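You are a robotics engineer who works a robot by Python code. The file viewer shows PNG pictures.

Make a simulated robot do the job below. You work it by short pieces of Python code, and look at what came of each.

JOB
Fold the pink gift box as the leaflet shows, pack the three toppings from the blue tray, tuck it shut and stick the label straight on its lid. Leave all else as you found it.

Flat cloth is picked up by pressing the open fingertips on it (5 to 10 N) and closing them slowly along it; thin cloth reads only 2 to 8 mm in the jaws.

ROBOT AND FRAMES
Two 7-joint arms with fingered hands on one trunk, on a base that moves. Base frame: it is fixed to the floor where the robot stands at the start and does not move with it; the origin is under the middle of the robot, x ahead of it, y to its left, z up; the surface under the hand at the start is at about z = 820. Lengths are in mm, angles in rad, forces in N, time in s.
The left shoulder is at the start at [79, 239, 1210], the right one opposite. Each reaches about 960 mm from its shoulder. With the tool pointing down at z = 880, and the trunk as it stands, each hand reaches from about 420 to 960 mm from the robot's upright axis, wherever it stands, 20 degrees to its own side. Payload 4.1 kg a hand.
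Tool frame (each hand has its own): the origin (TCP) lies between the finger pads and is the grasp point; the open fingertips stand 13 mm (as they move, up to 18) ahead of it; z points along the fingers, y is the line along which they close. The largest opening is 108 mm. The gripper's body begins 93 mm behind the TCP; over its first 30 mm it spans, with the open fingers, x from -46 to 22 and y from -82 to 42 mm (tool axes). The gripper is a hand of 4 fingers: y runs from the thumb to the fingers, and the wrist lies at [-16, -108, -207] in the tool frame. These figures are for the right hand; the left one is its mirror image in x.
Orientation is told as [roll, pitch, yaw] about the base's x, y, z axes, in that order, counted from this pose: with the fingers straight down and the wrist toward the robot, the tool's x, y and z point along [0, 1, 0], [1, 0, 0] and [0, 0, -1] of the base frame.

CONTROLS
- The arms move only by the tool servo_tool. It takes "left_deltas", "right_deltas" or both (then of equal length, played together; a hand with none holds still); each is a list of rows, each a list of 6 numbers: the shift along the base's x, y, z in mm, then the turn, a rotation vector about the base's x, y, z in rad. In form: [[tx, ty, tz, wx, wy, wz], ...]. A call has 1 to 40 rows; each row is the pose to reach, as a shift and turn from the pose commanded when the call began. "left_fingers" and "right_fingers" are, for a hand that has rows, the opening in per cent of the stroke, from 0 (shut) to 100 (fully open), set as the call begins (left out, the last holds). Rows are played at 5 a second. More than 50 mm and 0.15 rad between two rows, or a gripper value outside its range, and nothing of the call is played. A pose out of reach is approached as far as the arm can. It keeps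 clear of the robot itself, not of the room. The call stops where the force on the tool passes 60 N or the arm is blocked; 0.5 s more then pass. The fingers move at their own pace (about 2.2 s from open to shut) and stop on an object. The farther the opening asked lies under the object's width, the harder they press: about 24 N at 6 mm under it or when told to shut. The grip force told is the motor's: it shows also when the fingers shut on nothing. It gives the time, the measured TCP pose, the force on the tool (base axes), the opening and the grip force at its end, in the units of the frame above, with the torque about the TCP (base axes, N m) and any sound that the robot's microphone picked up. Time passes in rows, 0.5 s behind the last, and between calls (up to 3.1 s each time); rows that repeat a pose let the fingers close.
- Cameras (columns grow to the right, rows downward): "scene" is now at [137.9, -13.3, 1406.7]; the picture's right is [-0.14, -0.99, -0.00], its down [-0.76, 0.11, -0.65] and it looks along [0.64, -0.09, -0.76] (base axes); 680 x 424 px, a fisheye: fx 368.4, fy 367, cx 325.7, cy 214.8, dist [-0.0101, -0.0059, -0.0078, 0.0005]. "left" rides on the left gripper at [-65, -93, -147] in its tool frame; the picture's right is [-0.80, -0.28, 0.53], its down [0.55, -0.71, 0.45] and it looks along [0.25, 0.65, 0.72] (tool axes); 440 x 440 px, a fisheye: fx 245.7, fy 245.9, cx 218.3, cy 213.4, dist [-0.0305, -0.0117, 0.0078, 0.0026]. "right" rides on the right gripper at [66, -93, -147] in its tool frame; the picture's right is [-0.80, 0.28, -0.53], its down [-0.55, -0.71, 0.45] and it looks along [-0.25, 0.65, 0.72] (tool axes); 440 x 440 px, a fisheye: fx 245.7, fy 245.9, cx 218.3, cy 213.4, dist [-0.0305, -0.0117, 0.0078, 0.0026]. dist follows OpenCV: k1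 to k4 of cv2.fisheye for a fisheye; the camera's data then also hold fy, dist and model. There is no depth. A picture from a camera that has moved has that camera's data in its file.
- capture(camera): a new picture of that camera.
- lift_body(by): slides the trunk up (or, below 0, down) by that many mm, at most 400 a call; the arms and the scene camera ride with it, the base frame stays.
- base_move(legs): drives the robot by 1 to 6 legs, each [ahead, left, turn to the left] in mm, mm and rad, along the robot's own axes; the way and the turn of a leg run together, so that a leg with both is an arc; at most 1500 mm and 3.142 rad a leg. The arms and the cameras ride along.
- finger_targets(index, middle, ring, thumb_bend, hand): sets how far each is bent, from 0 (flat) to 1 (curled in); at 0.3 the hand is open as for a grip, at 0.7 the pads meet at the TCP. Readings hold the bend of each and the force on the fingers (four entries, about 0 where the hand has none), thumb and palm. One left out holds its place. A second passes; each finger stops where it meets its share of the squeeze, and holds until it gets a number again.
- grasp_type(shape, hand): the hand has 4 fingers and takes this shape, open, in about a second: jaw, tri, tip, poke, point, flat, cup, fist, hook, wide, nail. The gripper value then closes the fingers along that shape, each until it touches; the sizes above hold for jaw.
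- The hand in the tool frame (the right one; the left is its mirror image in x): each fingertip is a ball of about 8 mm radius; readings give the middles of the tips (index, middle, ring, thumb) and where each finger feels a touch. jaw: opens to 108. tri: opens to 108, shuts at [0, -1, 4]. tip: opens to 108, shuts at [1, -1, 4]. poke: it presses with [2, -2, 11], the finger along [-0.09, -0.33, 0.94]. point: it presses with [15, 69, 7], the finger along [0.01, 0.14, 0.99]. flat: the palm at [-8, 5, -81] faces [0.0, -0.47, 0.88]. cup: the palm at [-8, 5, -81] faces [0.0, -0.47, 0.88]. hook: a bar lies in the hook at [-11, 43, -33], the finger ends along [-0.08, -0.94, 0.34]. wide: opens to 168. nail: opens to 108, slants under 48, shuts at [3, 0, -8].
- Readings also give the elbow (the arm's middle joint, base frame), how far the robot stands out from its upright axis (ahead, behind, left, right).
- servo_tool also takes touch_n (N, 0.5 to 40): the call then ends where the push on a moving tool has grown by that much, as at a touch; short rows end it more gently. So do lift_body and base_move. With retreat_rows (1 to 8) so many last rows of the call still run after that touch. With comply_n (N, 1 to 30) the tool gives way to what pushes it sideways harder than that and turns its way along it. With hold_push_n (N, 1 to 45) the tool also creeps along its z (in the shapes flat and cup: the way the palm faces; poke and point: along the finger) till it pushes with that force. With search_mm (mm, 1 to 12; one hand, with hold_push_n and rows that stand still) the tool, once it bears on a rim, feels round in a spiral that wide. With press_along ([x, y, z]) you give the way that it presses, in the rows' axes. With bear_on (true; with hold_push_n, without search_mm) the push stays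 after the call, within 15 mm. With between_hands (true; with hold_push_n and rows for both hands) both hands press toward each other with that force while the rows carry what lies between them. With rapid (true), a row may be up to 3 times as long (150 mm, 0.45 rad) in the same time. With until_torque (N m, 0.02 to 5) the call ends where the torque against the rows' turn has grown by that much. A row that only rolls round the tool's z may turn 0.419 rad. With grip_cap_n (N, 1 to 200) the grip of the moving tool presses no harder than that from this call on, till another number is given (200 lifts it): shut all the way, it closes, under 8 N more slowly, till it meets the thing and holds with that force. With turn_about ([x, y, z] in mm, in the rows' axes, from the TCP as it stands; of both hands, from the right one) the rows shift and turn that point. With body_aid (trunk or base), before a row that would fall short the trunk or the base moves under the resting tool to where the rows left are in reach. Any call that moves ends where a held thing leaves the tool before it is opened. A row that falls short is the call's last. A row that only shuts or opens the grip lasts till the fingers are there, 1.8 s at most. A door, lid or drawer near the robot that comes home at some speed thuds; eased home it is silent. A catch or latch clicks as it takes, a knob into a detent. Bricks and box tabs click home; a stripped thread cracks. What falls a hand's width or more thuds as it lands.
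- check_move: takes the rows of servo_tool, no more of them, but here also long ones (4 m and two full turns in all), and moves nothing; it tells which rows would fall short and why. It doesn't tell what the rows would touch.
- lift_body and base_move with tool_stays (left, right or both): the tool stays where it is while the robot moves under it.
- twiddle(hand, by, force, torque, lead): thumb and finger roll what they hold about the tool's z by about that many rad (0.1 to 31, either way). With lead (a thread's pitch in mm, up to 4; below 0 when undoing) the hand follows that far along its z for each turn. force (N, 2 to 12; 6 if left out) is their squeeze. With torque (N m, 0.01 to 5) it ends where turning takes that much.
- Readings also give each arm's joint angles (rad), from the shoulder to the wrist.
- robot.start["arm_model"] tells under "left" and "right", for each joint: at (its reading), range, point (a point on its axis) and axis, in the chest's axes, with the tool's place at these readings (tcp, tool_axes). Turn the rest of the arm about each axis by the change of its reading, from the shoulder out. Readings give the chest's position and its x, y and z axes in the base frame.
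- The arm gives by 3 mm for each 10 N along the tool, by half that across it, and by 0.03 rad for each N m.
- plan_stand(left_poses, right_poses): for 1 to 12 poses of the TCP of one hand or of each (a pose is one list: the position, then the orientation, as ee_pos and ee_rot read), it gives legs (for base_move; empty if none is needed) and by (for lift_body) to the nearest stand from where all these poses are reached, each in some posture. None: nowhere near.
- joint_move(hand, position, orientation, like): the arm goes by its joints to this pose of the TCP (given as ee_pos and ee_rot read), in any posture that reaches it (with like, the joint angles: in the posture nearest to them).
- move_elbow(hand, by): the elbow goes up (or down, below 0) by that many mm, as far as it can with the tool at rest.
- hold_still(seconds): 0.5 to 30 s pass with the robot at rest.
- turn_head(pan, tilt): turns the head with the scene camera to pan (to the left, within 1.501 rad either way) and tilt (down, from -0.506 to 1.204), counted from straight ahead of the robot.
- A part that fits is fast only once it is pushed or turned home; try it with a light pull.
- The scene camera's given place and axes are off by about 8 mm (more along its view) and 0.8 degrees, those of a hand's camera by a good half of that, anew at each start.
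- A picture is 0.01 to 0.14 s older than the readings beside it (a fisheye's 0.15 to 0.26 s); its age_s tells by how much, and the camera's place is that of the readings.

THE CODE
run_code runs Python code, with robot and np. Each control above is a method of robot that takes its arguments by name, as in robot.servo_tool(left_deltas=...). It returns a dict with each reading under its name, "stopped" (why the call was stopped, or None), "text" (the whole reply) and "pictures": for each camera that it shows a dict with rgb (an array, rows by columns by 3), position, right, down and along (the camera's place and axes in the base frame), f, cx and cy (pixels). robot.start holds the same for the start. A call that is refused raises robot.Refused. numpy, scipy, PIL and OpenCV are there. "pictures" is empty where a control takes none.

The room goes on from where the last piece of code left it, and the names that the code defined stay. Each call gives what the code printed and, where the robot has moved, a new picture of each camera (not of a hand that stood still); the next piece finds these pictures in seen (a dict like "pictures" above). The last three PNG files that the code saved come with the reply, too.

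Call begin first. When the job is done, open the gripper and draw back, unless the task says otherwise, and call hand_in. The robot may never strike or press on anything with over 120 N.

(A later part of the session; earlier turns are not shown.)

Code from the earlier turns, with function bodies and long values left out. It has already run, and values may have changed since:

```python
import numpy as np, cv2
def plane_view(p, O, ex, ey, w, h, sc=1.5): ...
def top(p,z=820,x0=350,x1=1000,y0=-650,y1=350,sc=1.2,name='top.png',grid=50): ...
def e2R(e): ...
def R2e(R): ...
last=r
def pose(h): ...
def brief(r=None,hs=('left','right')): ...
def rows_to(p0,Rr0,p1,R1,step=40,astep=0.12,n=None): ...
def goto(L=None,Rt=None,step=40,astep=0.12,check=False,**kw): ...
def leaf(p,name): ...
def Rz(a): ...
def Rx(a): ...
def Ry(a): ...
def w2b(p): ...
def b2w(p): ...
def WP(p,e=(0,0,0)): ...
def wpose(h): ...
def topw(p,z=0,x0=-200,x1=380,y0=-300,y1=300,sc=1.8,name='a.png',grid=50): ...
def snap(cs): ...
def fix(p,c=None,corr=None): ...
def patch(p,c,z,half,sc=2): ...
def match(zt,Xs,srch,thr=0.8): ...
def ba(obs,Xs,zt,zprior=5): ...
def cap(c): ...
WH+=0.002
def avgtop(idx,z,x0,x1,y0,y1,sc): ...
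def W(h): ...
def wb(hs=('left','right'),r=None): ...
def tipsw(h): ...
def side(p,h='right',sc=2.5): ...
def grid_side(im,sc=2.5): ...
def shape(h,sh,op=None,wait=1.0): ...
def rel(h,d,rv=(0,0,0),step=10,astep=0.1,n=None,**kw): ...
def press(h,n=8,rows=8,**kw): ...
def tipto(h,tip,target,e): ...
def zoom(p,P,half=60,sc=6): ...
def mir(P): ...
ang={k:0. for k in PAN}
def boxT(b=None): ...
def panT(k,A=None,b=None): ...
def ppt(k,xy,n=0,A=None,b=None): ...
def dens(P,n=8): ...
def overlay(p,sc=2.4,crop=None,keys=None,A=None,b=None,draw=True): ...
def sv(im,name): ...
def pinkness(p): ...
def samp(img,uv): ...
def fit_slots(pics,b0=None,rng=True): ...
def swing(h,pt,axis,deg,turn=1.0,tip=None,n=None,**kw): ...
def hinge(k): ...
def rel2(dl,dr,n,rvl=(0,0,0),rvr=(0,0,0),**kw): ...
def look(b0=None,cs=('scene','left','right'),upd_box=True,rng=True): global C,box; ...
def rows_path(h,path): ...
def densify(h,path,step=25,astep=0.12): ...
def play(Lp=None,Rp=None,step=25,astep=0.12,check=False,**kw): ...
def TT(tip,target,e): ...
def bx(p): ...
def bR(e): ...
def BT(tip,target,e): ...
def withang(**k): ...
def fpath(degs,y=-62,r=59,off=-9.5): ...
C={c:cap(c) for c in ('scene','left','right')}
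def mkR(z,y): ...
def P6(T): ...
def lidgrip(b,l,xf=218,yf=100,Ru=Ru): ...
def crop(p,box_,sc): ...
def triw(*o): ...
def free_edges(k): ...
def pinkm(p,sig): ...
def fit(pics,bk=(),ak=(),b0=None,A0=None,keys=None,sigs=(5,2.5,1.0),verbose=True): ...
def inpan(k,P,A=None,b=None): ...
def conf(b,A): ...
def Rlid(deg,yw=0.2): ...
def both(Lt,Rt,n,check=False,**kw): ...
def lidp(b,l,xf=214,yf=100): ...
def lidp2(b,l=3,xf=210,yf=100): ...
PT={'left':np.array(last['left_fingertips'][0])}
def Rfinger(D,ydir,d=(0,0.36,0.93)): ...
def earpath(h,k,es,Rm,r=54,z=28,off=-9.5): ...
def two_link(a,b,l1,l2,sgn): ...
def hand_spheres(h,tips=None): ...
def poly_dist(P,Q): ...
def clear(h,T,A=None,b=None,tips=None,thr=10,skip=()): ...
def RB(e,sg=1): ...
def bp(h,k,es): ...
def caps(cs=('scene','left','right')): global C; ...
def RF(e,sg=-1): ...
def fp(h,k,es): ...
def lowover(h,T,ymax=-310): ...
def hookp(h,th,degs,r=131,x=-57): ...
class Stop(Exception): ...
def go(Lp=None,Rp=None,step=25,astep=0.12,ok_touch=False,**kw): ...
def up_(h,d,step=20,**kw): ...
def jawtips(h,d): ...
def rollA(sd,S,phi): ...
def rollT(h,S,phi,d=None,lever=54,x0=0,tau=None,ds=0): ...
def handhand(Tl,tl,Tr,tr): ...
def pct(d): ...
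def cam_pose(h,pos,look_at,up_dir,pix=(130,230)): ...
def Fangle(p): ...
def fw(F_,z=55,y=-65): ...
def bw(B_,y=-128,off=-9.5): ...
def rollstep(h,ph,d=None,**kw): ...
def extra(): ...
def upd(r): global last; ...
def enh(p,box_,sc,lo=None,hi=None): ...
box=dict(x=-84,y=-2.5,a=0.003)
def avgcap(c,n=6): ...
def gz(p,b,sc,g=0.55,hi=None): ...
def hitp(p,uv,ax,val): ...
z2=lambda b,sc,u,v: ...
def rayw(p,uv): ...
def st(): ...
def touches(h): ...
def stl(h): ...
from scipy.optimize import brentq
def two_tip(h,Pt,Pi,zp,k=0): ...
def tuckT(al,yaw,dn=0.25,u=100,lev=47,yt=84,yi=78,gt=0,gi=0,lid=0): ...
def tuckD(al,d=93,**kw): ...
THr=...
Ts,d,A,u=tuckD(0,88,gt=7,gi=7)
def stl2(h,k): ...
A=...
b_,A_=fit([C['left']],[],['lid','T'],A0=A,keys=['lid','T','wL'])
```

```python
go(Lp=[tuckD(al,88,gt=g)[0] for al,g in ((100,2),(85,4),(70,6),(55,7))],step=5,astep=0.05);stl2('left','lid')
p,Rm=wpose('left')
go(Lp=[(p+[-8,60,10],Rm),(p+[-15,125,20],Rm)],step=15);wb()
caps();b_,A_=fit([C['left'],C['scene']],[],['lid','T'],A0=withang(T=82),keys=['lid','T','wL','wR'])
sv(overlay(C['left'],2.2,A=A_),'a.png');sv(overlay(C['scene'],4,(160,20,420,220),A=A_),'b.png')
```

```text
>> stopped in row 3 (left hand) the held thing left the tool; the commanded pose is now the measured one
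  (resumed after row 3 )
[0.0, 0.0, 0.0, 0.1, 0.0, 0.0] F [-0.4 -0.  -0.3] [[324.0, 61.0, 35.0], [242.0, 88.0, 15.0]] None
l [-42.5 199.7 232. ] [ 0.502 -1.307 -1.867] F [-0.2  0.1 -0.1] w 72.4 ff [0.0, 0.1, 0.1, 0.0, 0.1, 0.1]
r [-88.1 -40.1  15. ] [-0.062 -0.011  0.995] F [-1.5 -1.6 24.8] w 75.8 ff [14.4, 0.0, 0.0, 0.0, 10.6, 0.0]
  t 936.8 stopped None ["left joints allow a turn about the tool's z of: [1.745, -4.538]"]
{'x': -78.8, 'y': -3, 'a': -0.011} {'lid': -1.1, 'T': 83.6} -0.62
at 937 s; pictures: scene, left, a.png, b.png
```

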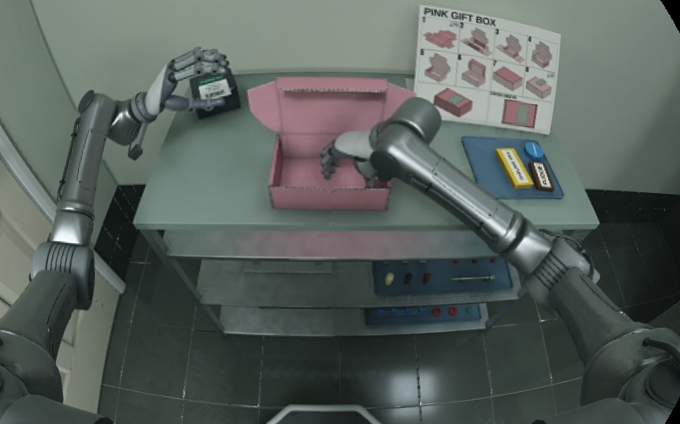

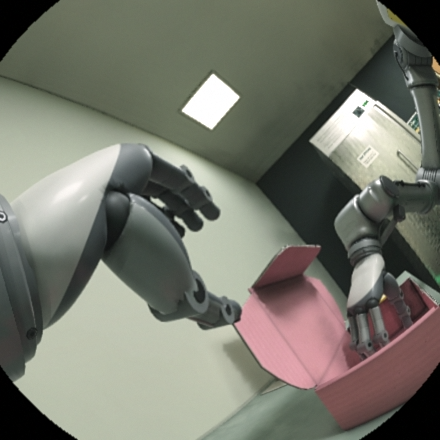

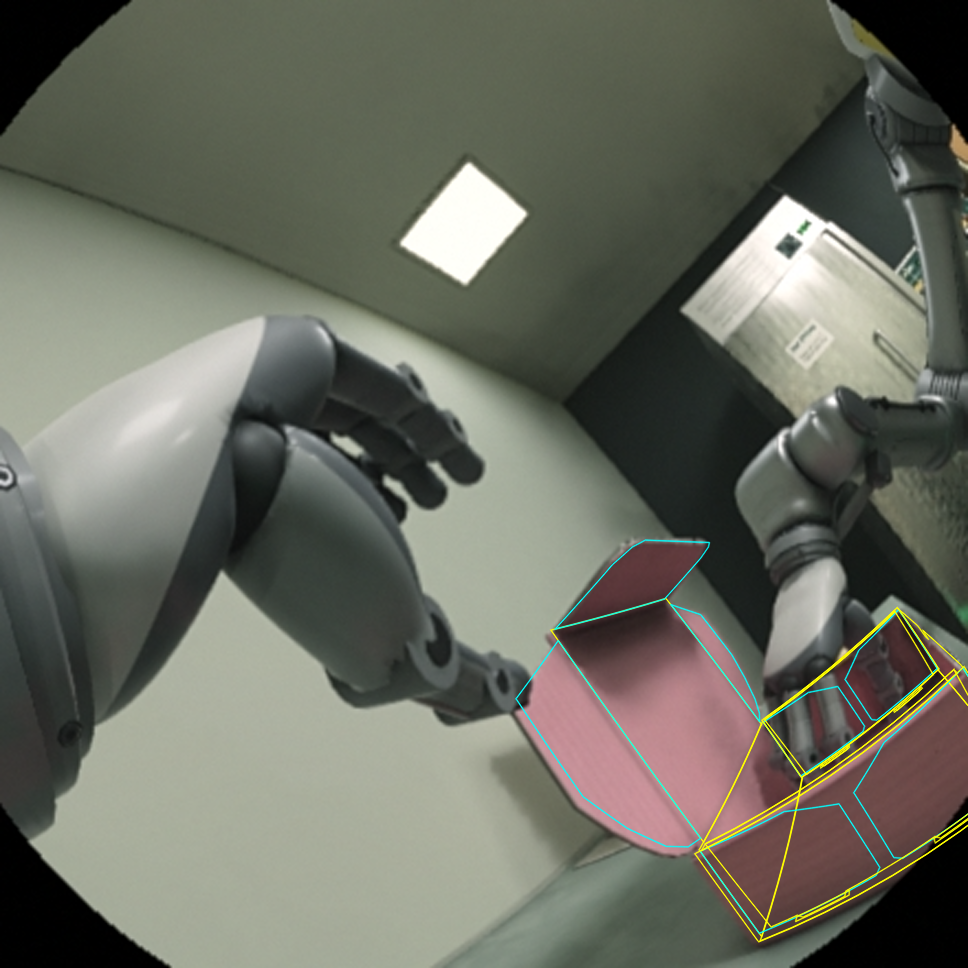

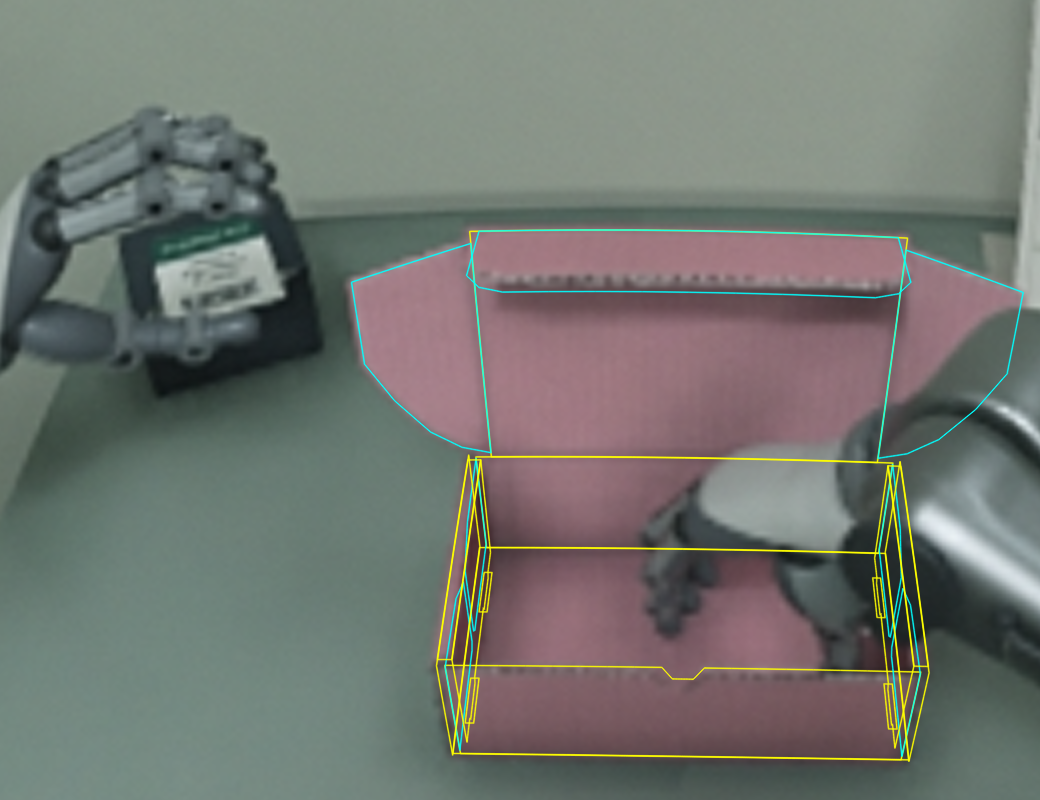

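```python
ang.update(T=80,lid=0)
go(Lp=[(np.array([-30,240,210.]),bR([0,-0.9,-1.57]))],step=25)
shape('left','point',wait=1.5);print(last['left_fingertips'])
PTl=np.array(last['left_fingertips'],float)
def wingT(h,w,u=40,lev=34,g=0,lid=0,dn=0.5):
    sg=1 if h=='left' else -1; k='wL' if h=='left' else 'wR'
    A=withang(**{k:w,'lid':lid})
    P=ppt(k,[145+u,sg*(104.5+lev)],-9.5-g,A)
    ya=np.interp(w,[0,60,120],[-0.35,-0.1,0.25])
    D=Rz(box['a'])@np.array([np.sin(ya),-sg*np.cos(ya),-dn])
    return TT(PT[h],P,Rfinger(D,[0,0,1])),A
pth=[]
for w in (0,20,40,60,80,100,120):
    T,A=wingT('left',w);pth.append(T)
    print(w,np.round(T[0]),'wrist',np.round(T[0]+T[1]@[16,-108,-207]),clear('left',T,A=A,tips=PTl,thr=12),handhand(T,PTl,wpose('right'),None))
T0,_=wingT('left',0,g=14)
for dy in (0,30,60): print(clear('left',(T0[0]+[0,dy,dy*.3],T0[1]),tips=PTl,thr=12))
print(play(Lp=[(T0[0]+[0,70,20],T0[1]),T0]+pth,step=50,astep=0.15,check=True)[:600])
```

```text
[[-14.6, 68.3, 0.4], [10.1, -7.5, -59.7], [27.5, -10.2, -66.9], [-11.0, 34.6, -29.9]]
0 [ 39. 176.  67.] wrist [131. 375. 147.] {'idx/wL': 3, 'idx_tip/wL': 1} (137, 'idx_tip', 'idx')
20 [ 23. 180.  67.] wrist [ 98. 386. 147.] {'idx/wL': 4, 'idx_tip/wL': 0} (133, 'idx_tip', 'idx')
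40 [  7. 179.  67.] wrist [ 65. 391. 147.] {'idx/wL': 5, 'idx_tip/wL': 0} (126, 'idx_tip', 'idx')
60 [ -7. 174.  67.] wrist [ 33. 390. 147.] {'idx/wL': 5, 'idx_tip/wL': 0} (117, 'idx_tip', 'idx')
80 [-20. 166.  67.] wrist [ -5. 386. 147.] {'idx/wL': 6, 'idx_tip/wL': 0} (106, 'idx_tip', 'idx')
100 [-29. 156.  67.] wrist [-40. 375. 147.] {'idx/wL': 5, 'idx_tip/wL': -1} (95, 'idx_tip', 'idx')
120 [-35. 144.  67.] wrist [-71. 361. 147.] {'idx/wL': 5, 'idx_tip/wL': -1} (85, 'idx_tip', 'idx')
{}
{}
{}
left hand would fall short: row 1, 2, 3, 4, 5, 6, 7, 8, 9 (row 1: the arm is stretched; short by 20.0 mm and 0.052 rad; another posture of the arm reaches the last pose; with body_aid the robot looks for a place from which the rows are in reach)
at 942 s; pictures: scene, left
```

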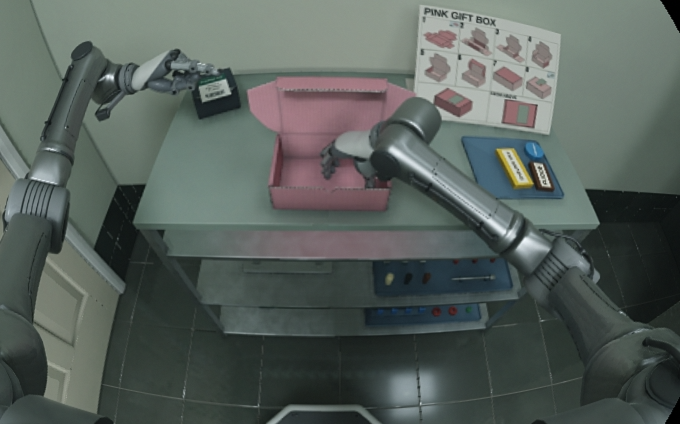

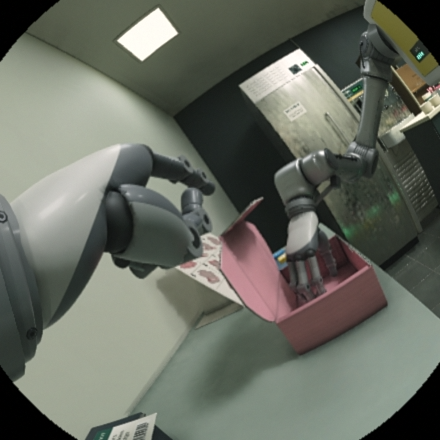

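```python
def wingT(h,w,u=40,lev=36,g=0,lid=0,dn=0.55):
    sg=1 if h=='left' else -1; k='wL' if h=='left' else 'wR'
    A=withang(**{k:w,'lid':lid})
    P=ppt(k,[145+u,sg*(104.5+lev)],-9.5-g,A)
    ya=np.interp(w,[0,60,120],[0.08,0.15,0.4])
    D=Rz(box['a'])@np.array([np.sin(ya),-sg*np.cos(ya),-dn])
    return TT(PT[h],P,Rfinger(D,[0,0,1])),A
pth=[]
for w in (0,20,40,60,80,100,120):
    T,A=wingT('left',w);pth.append(T)
    print(w,np.round(T[0]),'wrist',np.round(T[0]+T[1]@[16,-108,-207]),'cam',np.round(T[0]+T[1]@[-65,-93,-147]),clear('left',T,A=A,tips=PTl,thr=12),handhand(T,PTl,wpose('right'),None))
T0,_=wingT('left',0,g=12)
for dy in (0,30,60): print(clear('left',(T0[0]+[0,dy,dy*.3],T0[1]),tips=PTl,thr=12))
print(play(Lp=[(T0[0]+[0,60,20],T0[1]),T0]+pth,step=50,astep=0.15,check=True)[:600])
```

```text
0 [ 18. 189.  69.] wrist [ 19. 406. 158.] cam [-58. 350. 122.] {'idx/wL': -2, 'idx_tip/wL': 1} (139, 'idx_tip', 'idx')
20 [  4. 191.  69.] wrist [  0. 407. 158.] cam [-76. 350. 122.] {'idx/wL': 2, 'idx_tip/wL': 1} (134, 'idx_tip', 'idx')
40 [-10. 188.  69.] wrist [-19. 404. 158.] cam [-93. 345. 122.] {'idx/wL': 3, 'idx_tip/wL': 0} (127, 'idx_tip', 'idx')
60 [-21. 181.  69.] wrist [-35. 397. 158.] cam [-109.  336.  122.] {'idx/wL': 5, 'idx_tip/wL': 0} (117, 'idx_tip', 'idx')
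80 [-33. 170.  69.] wrist [-65. 385. 158.] cam [-133.  318.  122.] {'idx/wL': 5, 'idx_tip/wL': 0} (106, 'idx_tip', 'idx')
100 [-41. 158.  69.] wrist [-91. 369. 158.] cam [-153.  297.  122.] {'idx/wL': 5, 'idx_tip/wL': 0} (95, 'idx_tip', 'idx')
120 [-45. 145.  69.] wrist [-112.  351.  158.] cam [-168.  274.  122.] {'idx/wL': 5, 'idx_tip/wL': -1} (84, 'idx_tip', 'idx')
{'idx/wL': 10}
{}
{}
left hand would fall short: row 2, 3, 4, 5, 6 (row 2: the arm is stretched; short by 10.0 mm and 0.017 rad; another posture of the arm reaches the last pose; with body_aid the robot looks for a place from which the rows are in reach)
at 942 s; pictures: scene
```

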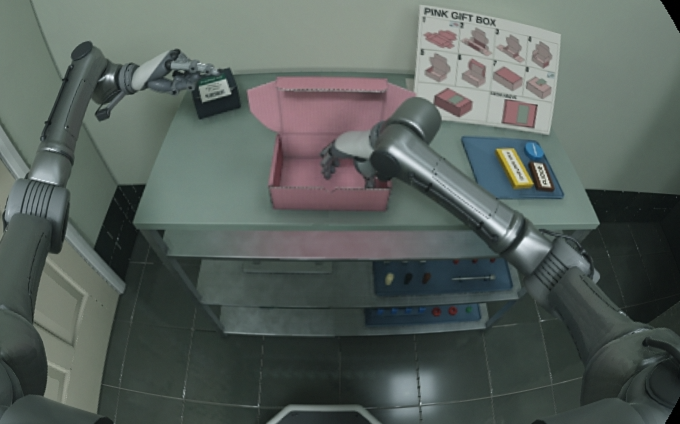

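```python
def wingT(h,w,u=40,lev=36,g=0,lid=0,dn=0.55):
    sg=1 if h=='left' else -1; k='wL' if h=='left' else 'wR'
    A=withang(**{k:w,'lid':lid})
    P=ppt(k,[145+u,sg*(104.5+lev)],-9.5-g-np.interp(w,[0,30],[5,0]),A)
    ya=np.interp(w,[0,60,120],[0.32,0.3,0.4])
    D=Rz(box['a'])@np.array([np.sin(ya),-sg*np.cos(ya),-dn])
    return TT(PT[h],P,Rfinger(D,[0,0,1])),A
pth=[wingT('left',w)[0] for w in (0,20,40,60,80,100,120)]
T0,_=wingT('left',0,g=9)
for w in (0,20): T,A=wingT('left',w);print(clear('left',T,A=A,tips=PTl,thr=12))
app=[(T0[0]+[-10,60,30],T0[1]),(T0[0]+[0,30,8],T0[1]),T0]
for T in app: print(clear('left',T,tips=PTl,thr=12))
r_=play(Lp=app+pth,step=50,astep=0.15,check=True);print(r_[:400])
if r_.startswith('every'):
    go(Lp=app[:1],step=25);go(Lp=app[1:],step=8,touch_n=4)
    for w in (0,20,40,60):
        T,A=wingT('left',w);go(Lp=[T],step=3,astep=0.04,touch_n=9,ok_touch=True);print(w,end=' ');stl2('left','lid')
        if last['stopped']: break
    caps();sv(overlay(C['left'],2.2,A=A),'a.png');sv(overlay(C['scene'],4,(160,20,420,220),A=A),'b.png')
```

```text
{'idx/wL': -3, 'idx_tip/wL': 6}
{'idx/wL': 3, 'idx_tip/wL': 3}
{}
{}
{'idx/wL': 5}
every row is in reach
0 [0.8, 0.0, 0.0, 0.0, 0.1, 0.1] F [-0.1  0.7 -1.1] [[184.0, 142.0, -14.0], [186.0, 185.0, -3.0]] None
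20 [1.5, 0.0, 0.0, 0.0, 0.0, 0.1] F [ 0.6 -0.1 -0.7] [[185.0, 140.0, 1.0], [186.0, 185.0, 11.0]] None
40 [3.5, 0.0, 0.0, 0.0, 0.0, 0.0] F [ 3.9  2.2 -1. ] [[185.0, 139.0, 14.0], [188.0, 183.0, 25.0]] None
60 [4.2, 0.0, 0.0, 0.1, 0.0, 0.0] F [ 3.5  3.  -0.4] [[185.0, 131.0, 27.0], [186.0, 175.0, 37.0]] None
at 954 s; pictures: scene, left, a.png, b.png
```

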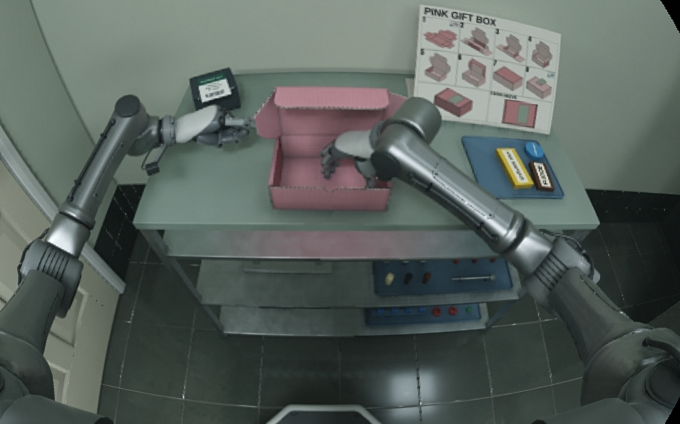

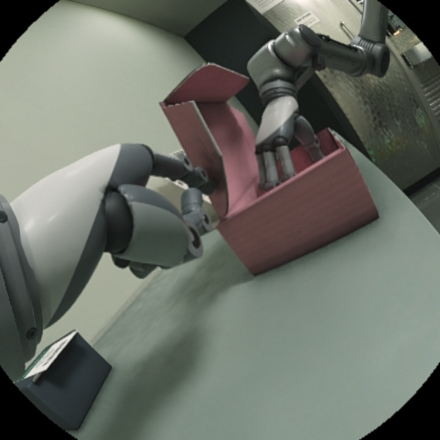

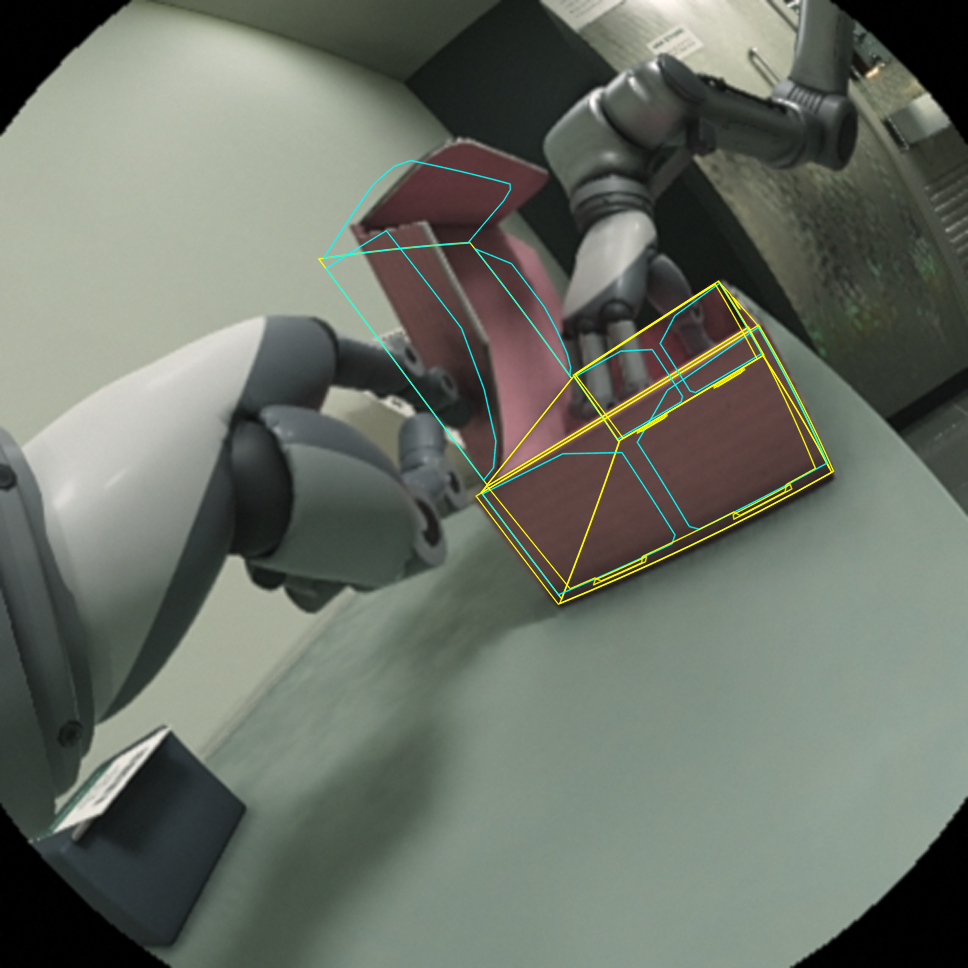

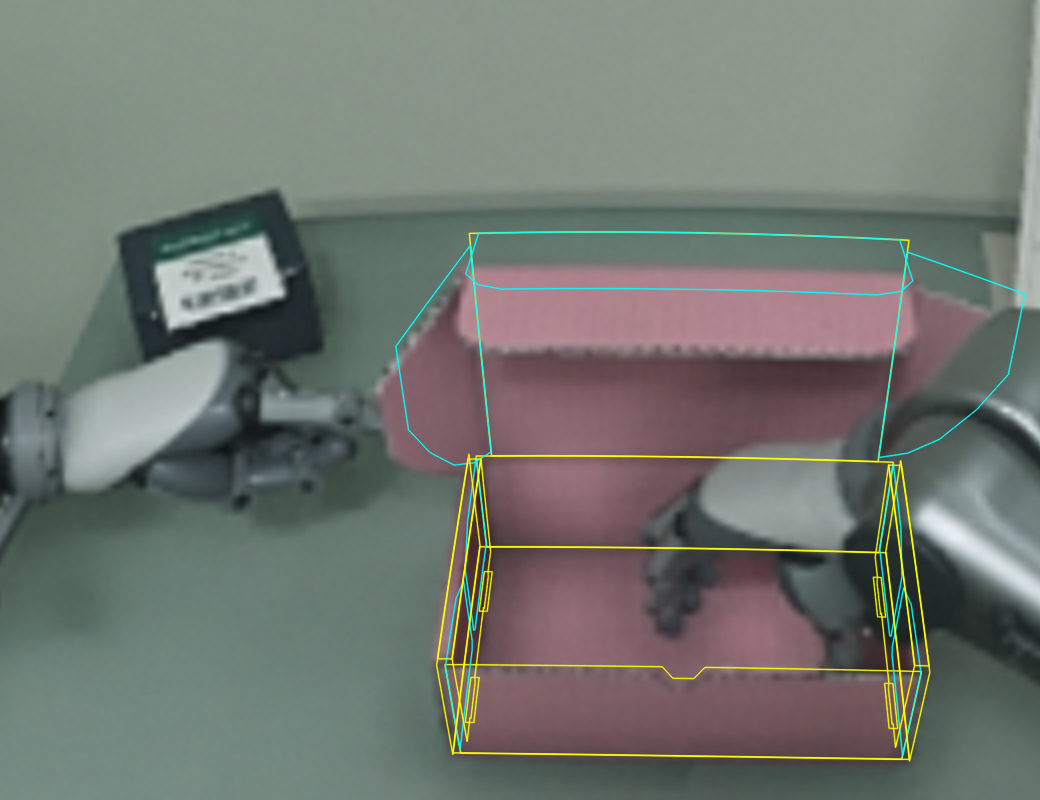

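```python
for w,l in ((75,6),(90,4),(105,2),(118,0)):
    T,A=wingT('left',w,lid=l);go(Lp=[T],step=3,astep=0.04,touch_n=9,ok_touch=True);print(w,end=' ');stl2('left','lid')
    if last['stopped']: break
caps();b_,A_=fit([C['left'],C['scene']],[],['lid','T'],A0=withang(lid=3,wL=115),keys=['lid','T','wR'])
sv(overlay(C['left'],2.2,A=A_),'a.png');sv(overlay(C['scene'],4,(160,20,420,220),A=A_),'b.png');sv(overlay(C['right'],2.2,A=A_),'c.png')
```

```text
75 [3.0, 0.0, 0.1, 0.0, 0.1, 0.1] F [2.  2.1 0.2] [[183.0, 124.0, 39.0], [184.0, 167.0, 49.0]] None
90 [2.6, 0.0, 0.0, 0.0, 0.0, 0.0] F [0.6 2.4 0.3] [[183.0, 115.0, 39.0], [184.0, 158.0, 50.0]] None
105 [2.7, 0.0, 0.0, 0.0, 0.0, 0.0] F [ 0.2  2.2 -1. ] [[182.0, 104.0, 38.0], [183.0, 146.0, 52.0]] None
118 [3.2, 0.1, 0.0, 0.1, 0.0, 0.0] F [-0.6  3.5 -0.9] [[186.0, 96.0, 36.0], [188.0, 139.0, 49.0]] None
{'x': -78.8, 'y': -3, 'a': -0.011} {'lid': 1.1, 'T': 80.7} -0.534
at 959 s; pictures: scene, left, a.png, b.png, c.png
```

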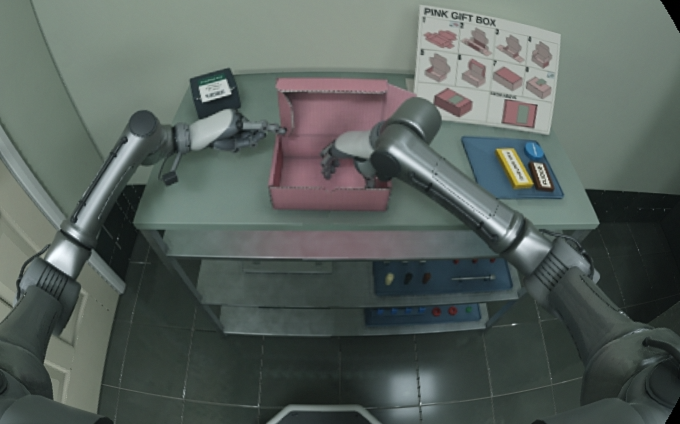

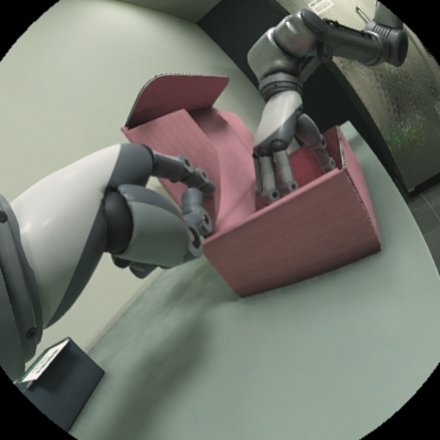

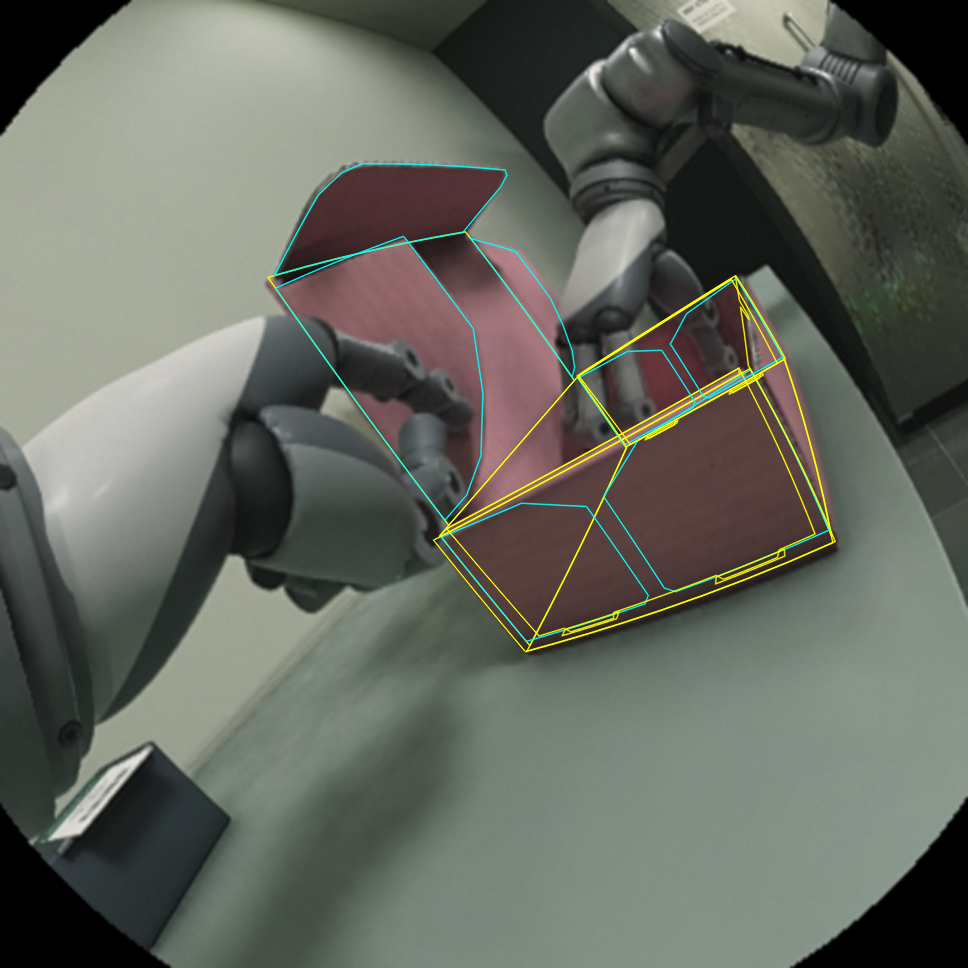

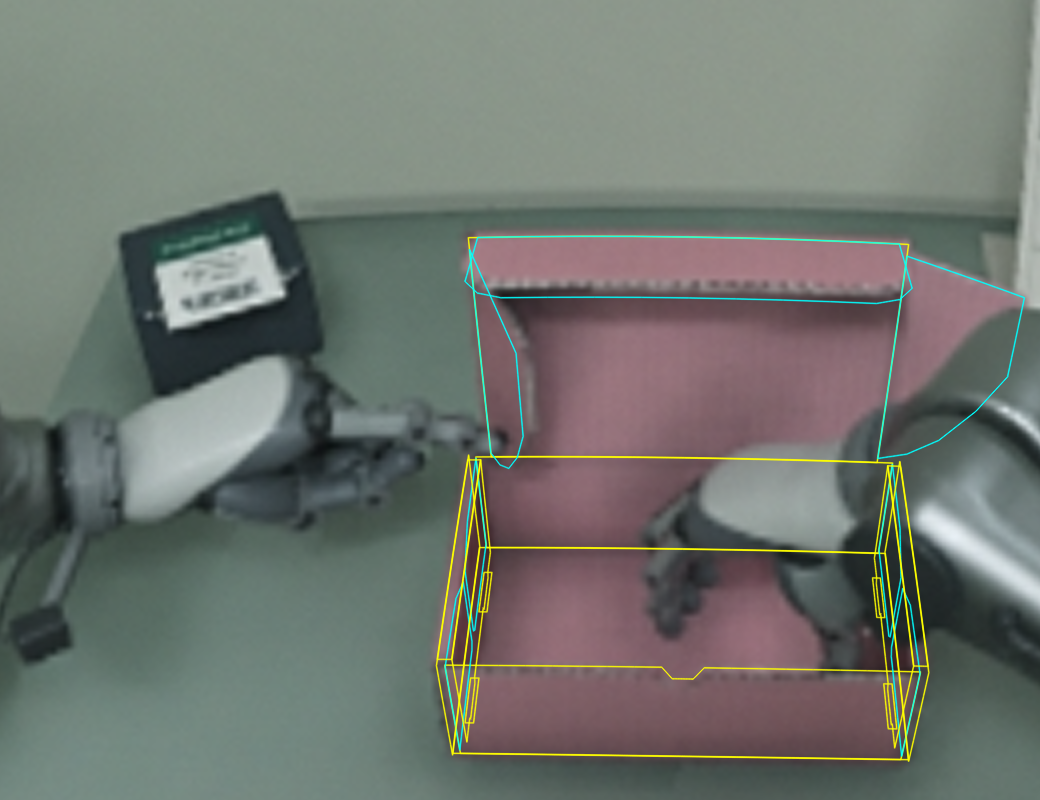

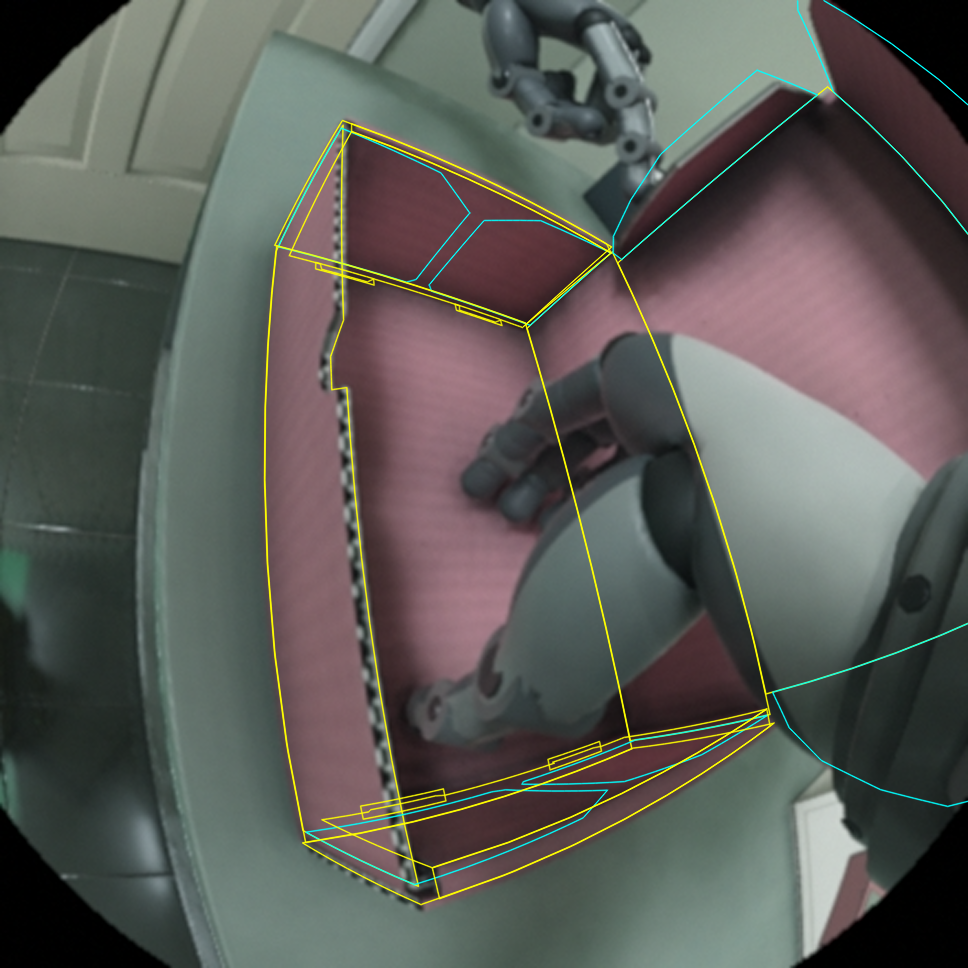

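```python
go(Lp=[wingT('left',w,g=g)[0] for w,g in ((105,3),(90,6),(75,10))],step=5,astep=0.05)
up_('left',[-25,40,50],step=15)
caps();b_,A_=fit(list(C.values()),[],['lid','T','wL'],A0=withang(lid=1,wL=86),keys=['lid','T','wR','wL'])
sv(overlay(C['right'],2.2,A=A_),'c.png');sv(overlay(C['scene'],4,(160,20,420,220),A=A_),'b.png')
ang.update(wL=87,lid=1)
rel('right',[0,0,18],step=5)
p,Rm=wpose('right')
pth=[(p+[-5,0,40],Rm),(p+[-25,0,85],Rm),(p+[-50,-50,125],Rm)]
for T in pth: print(clear('right',T,thr=15))
go(Rp=pth,step=15,touch_n=6);wb()
```

```text
{'x': -78.8, 'y': -3, 'a': -0.011} {'lid': -0.1, 'T': 78.3, 'wL': 80.2} -0.796
{}
{'palm/T': 6}
{}
l [-57.7 223.  117.2] [-0.003 -0.697 -1.256] F [-0.3 -0.1 -0.2] w 103.7 ff [0.0, 0.0, 0.0, 0.1, 0.1, 0.0]
r [-140.5  -92.   145.7] [-0.061  0.003  0.995] F [-0.3 -0.4  0.3] w 76.3 ff [0.0, 0.0, 0.0, 0.0, 0.0, 0.0]
  t 971.6 stopped None ["right joints allow a turn about the tool's z of: [1.222, -3.491]"]
at 972 s; pictures: scene, right, left, c.png, b.png
```

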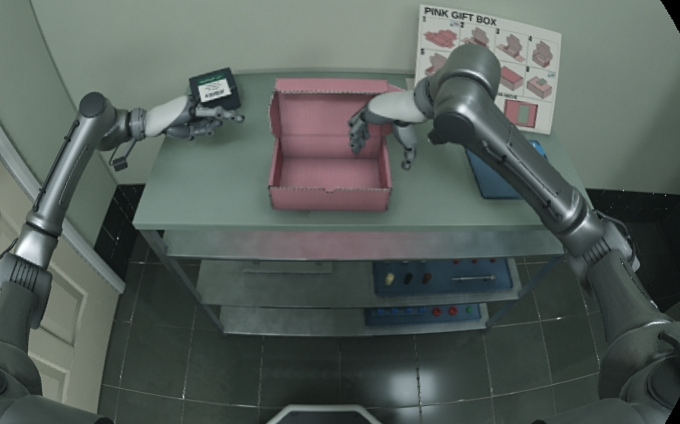

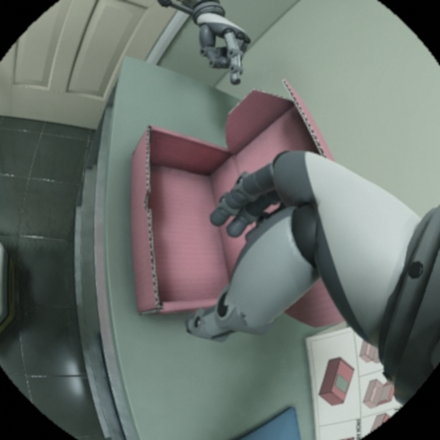

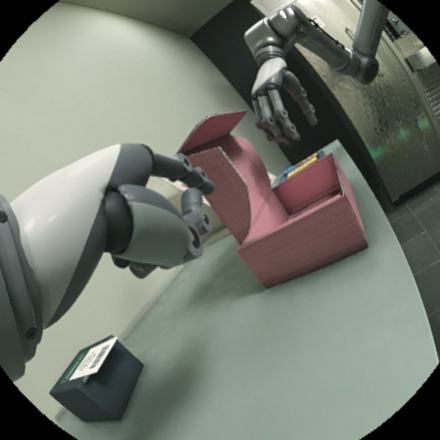

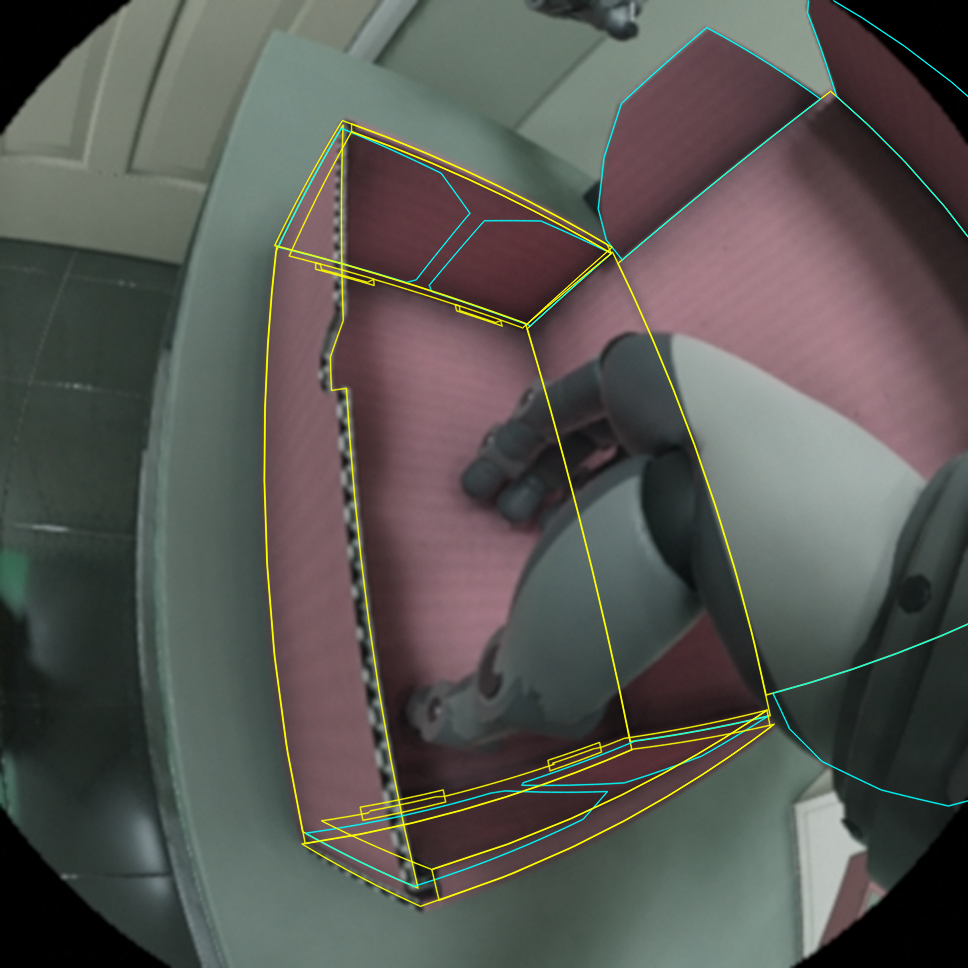

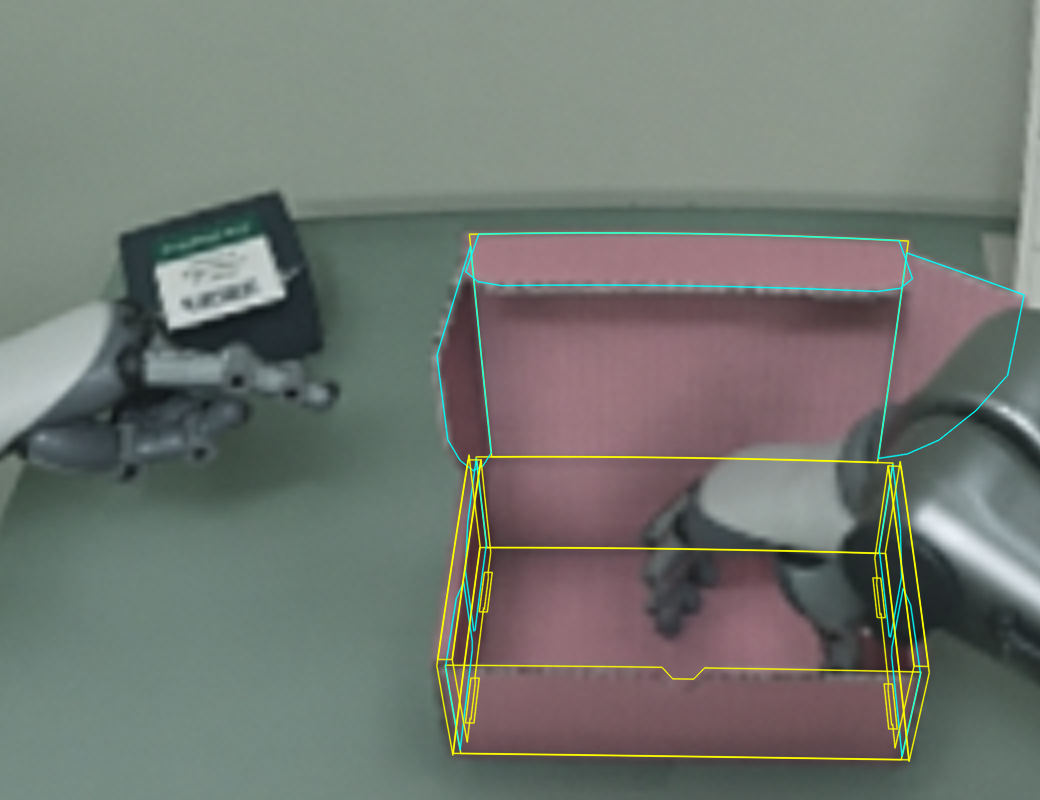

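```python
ang.update(wL=80,lid=0,T=79)
THl=(bx([-10,39,15]),bR([0,0,-1.0])@Ry(0.06));print(np.round(THl[1][:,2],2))
pth=[(THl[0]+[-45,40,125],THl[1]),(THl[0]+[-28,0,85],THl[1]),(THl[0]+[-5,0,45],THl[1]),(THl[0]+[0,0,7],THl[1])]
for T in pth: print(clear('left',T,tips=jawtips('left',92),thr=12))
def untuckT(al,d=78,gt=0,gi=0,yaw=0.0,dn=0.2):
    A=withang(T=al)
    def f(u):
        Pt=ppt('T',[290+48,-84],9.5+gt,A);Pi=ppt('lid',[145+u,-86],-9.5-gi,A)
        return two_tip('right',Pt,Pi,Rz(box['a'])@np.array([np.sin(yaw),np.cos(yaw),-dn]),k=2)
    u=brentq(lambda u:f(u)[1]-d,50,145)
    return f(u)[0],A,u
for al in (85,79,60,45,30):
    T,A,u=untuckT(al);print(al,round(u),np.round(T[0]),'wrist',np.round(T[0]+T[1]@[-16,-108,-207]),clear('right',T,A=A,tips=jawtips('right',78),thr=8),handhand(THl,jawtips('left',92),T,jawtips('right',78)))
Ts=untuckT(79,gt=8,gi=7)[0]
for dy in (0,20,40,60,90,120): print(dy,clear('right',(Ts[0]+[0,-dy,dy*0.1],Ts[1]),tips=jawtips('right',78),thr=8))
print(play(Rp=[(np.array([-100,-220,220.]),bR([0,-0.5,1.57])),(Ts[0]+[0,-120,12],Ts[1]),Ts]+[untuckT(al)[0] for al in (79,60,45,30)],step=50,astep=0.15,check=True)[:600])
```

```text
[ 0.05  0.03 -1.  ]
{}
{}
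{}
{'idx_tip/base': 7, 'mid_tip/base': 8, 'thumb_tip/base': 9, 'idx_tip/table': 9, 'mid_tip/table': 11, 'thumb_tip/table': 11}
85 82 [-17. -88. 197.] wrist [-100. -300.  252.] {'ring/lid': 3, 'ring_tip/lid': 0, 'thumb/T': -5, 'thumb_tip/T': 0, 'ring/wR': -1, 'palm/wR': -1} (115, 'mid', 'ring_tip')
79 88 [-18. -88. 202.] wrist [-101. -300.  257.] {'mid_tip/lid': 8, 'ring/lid': 3, 'ring_tip/lid': 0, 'thumb/T': -5, 'thumb_tip/T': 0, 'ring/wR': -1, 'palm/wR': -1} (118, 'mid', 'ring_tip')
60 101 [-16. -88. 217.] wrist [ -97. -300.  274.] {'ring/lid': 3, 'ring_tip/lid': 0, 'thumb/T': -4, 'thumb_tip/T': 0, 'ring/wR': -1, 'palm/wR': 0} (124, 'palm', 'ring_tip')
45 108 [-12. -88. 225.] wrist [ -90. -300.  287.] {'ring/lid': 3, 'ring_tip/lid': 0, 'thumb/T': -3, 'thumb_tip/T': 0, 'ring/wR': -1, 'palm/wR': 3} (126, 'palm', 'ring_tip')
30 112 [ -6. -89. 230.] wrist [ -80. -300.  300.] {'ring/lid': 3, 'ring_tip/lid': 0, 'thumb/T': -2, 'thumb_tip/T': 0, 'ring/wR': -1, 'palm/wR': 5} (128, 'palm', 'ring_tip')
0 {'ring_tip/lid': 7, 'thumb/T': 3, 'ring/wR': 5, 'palm/wR': -1}
20 {'ring_tip/lid': 8, 'thumb_tip/T': 7, 'ring_tip/wR': 8}
40 {'ring_tip/wR': 8}
60 {'ring_tip/wR': 8}
90 {}
120 {}
every row is in reach
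at 972 s; pictures: scene
```

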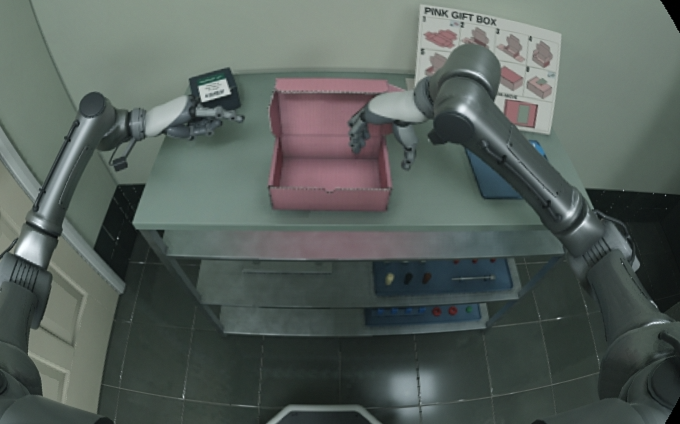

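```python
def untuckT(al,d=78,gt=0,gi=0,yaw=0.0,dn=0.2):
    A=withang(T=al)
    def f(u):
        Pt=ppt('T',[290+45,-88],9.5+3+gt,A);Pi=ppt('lid',[145+u,-92],-9.5-gi,A)
        return two_tip('right',Pt,Pi,Rz(box['a'])@np.array([np.sin(yaw),np.cos(yaw),-dn]),k=2)
    u=brentq(lambda u:f(u)[1]-d,50,145)
    return f(u)[0],A,u
Ts=untuckT(79,gt=7,gi=7)[0]
go(Rp=[(np.array([-110,-220,220.]),bR([0,-0.5,1.57]))],Lp=[(np.array([-130,170,170.]),bR([0,-0.3,-1.1]))],step=25,right_fingers=pct(78))
shape('left','jaw',70)
go(Lp=pth[:2],Rp=[(Ts[0]+[0,-120,12],Ts[1])],step=20)
go(Lp=pth[2:],step=10,touch_n=5);press('left',25,8);wb()
print(last['right_fingertips'])
go(Rp=[(Ts[0]+[0,-85,8],Ts[1])],step=10)
caps();b_,A_=fit(list(C.values()),['x','y','a'],['lid','T'])
sv(overlay(C['right'],2.2,A=A_,b=b_),'c.png');sv(overlay(C['scene'],4,(220,20,480,220),A=A_,b=b_),'b.png');sv(overlay(C['left'],2.2,A=A_,b=b_),'a.png')
```

```text
l [-87.8  33.7  16.2] [ 0.057 -0.016 -1.013] F [-3.4  1.5 24.4] w 75.4 ff [14.2, 0.0, 0.1, 0.1, 10.4, 0.1]
r [ -15.6 -212.8  208.5] [1.434 0.364 0.025] F [0.5 0.2 0.3] w 61.9 ff [0.0, 0.1, 0.0, 0.0, 0.0, 0.0]
  t 988.5 stopped None ["left joints allow a turn about the tool's z of: [2.967, -2.269]"]
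[[8.7, 38.9, 4.9], [-9.8, 39.0, 3.7], [-28.0, 39.4, -0.4], [-4.1, -39.0, 3.3]]
{'x': -81.674, 'y': -4.881, 'a': -0.021} {'lid': 0.1, 'T': 76.1} -0.362
at 991 s; pictures: scene, right, left, c.png, b.png, a.png
```

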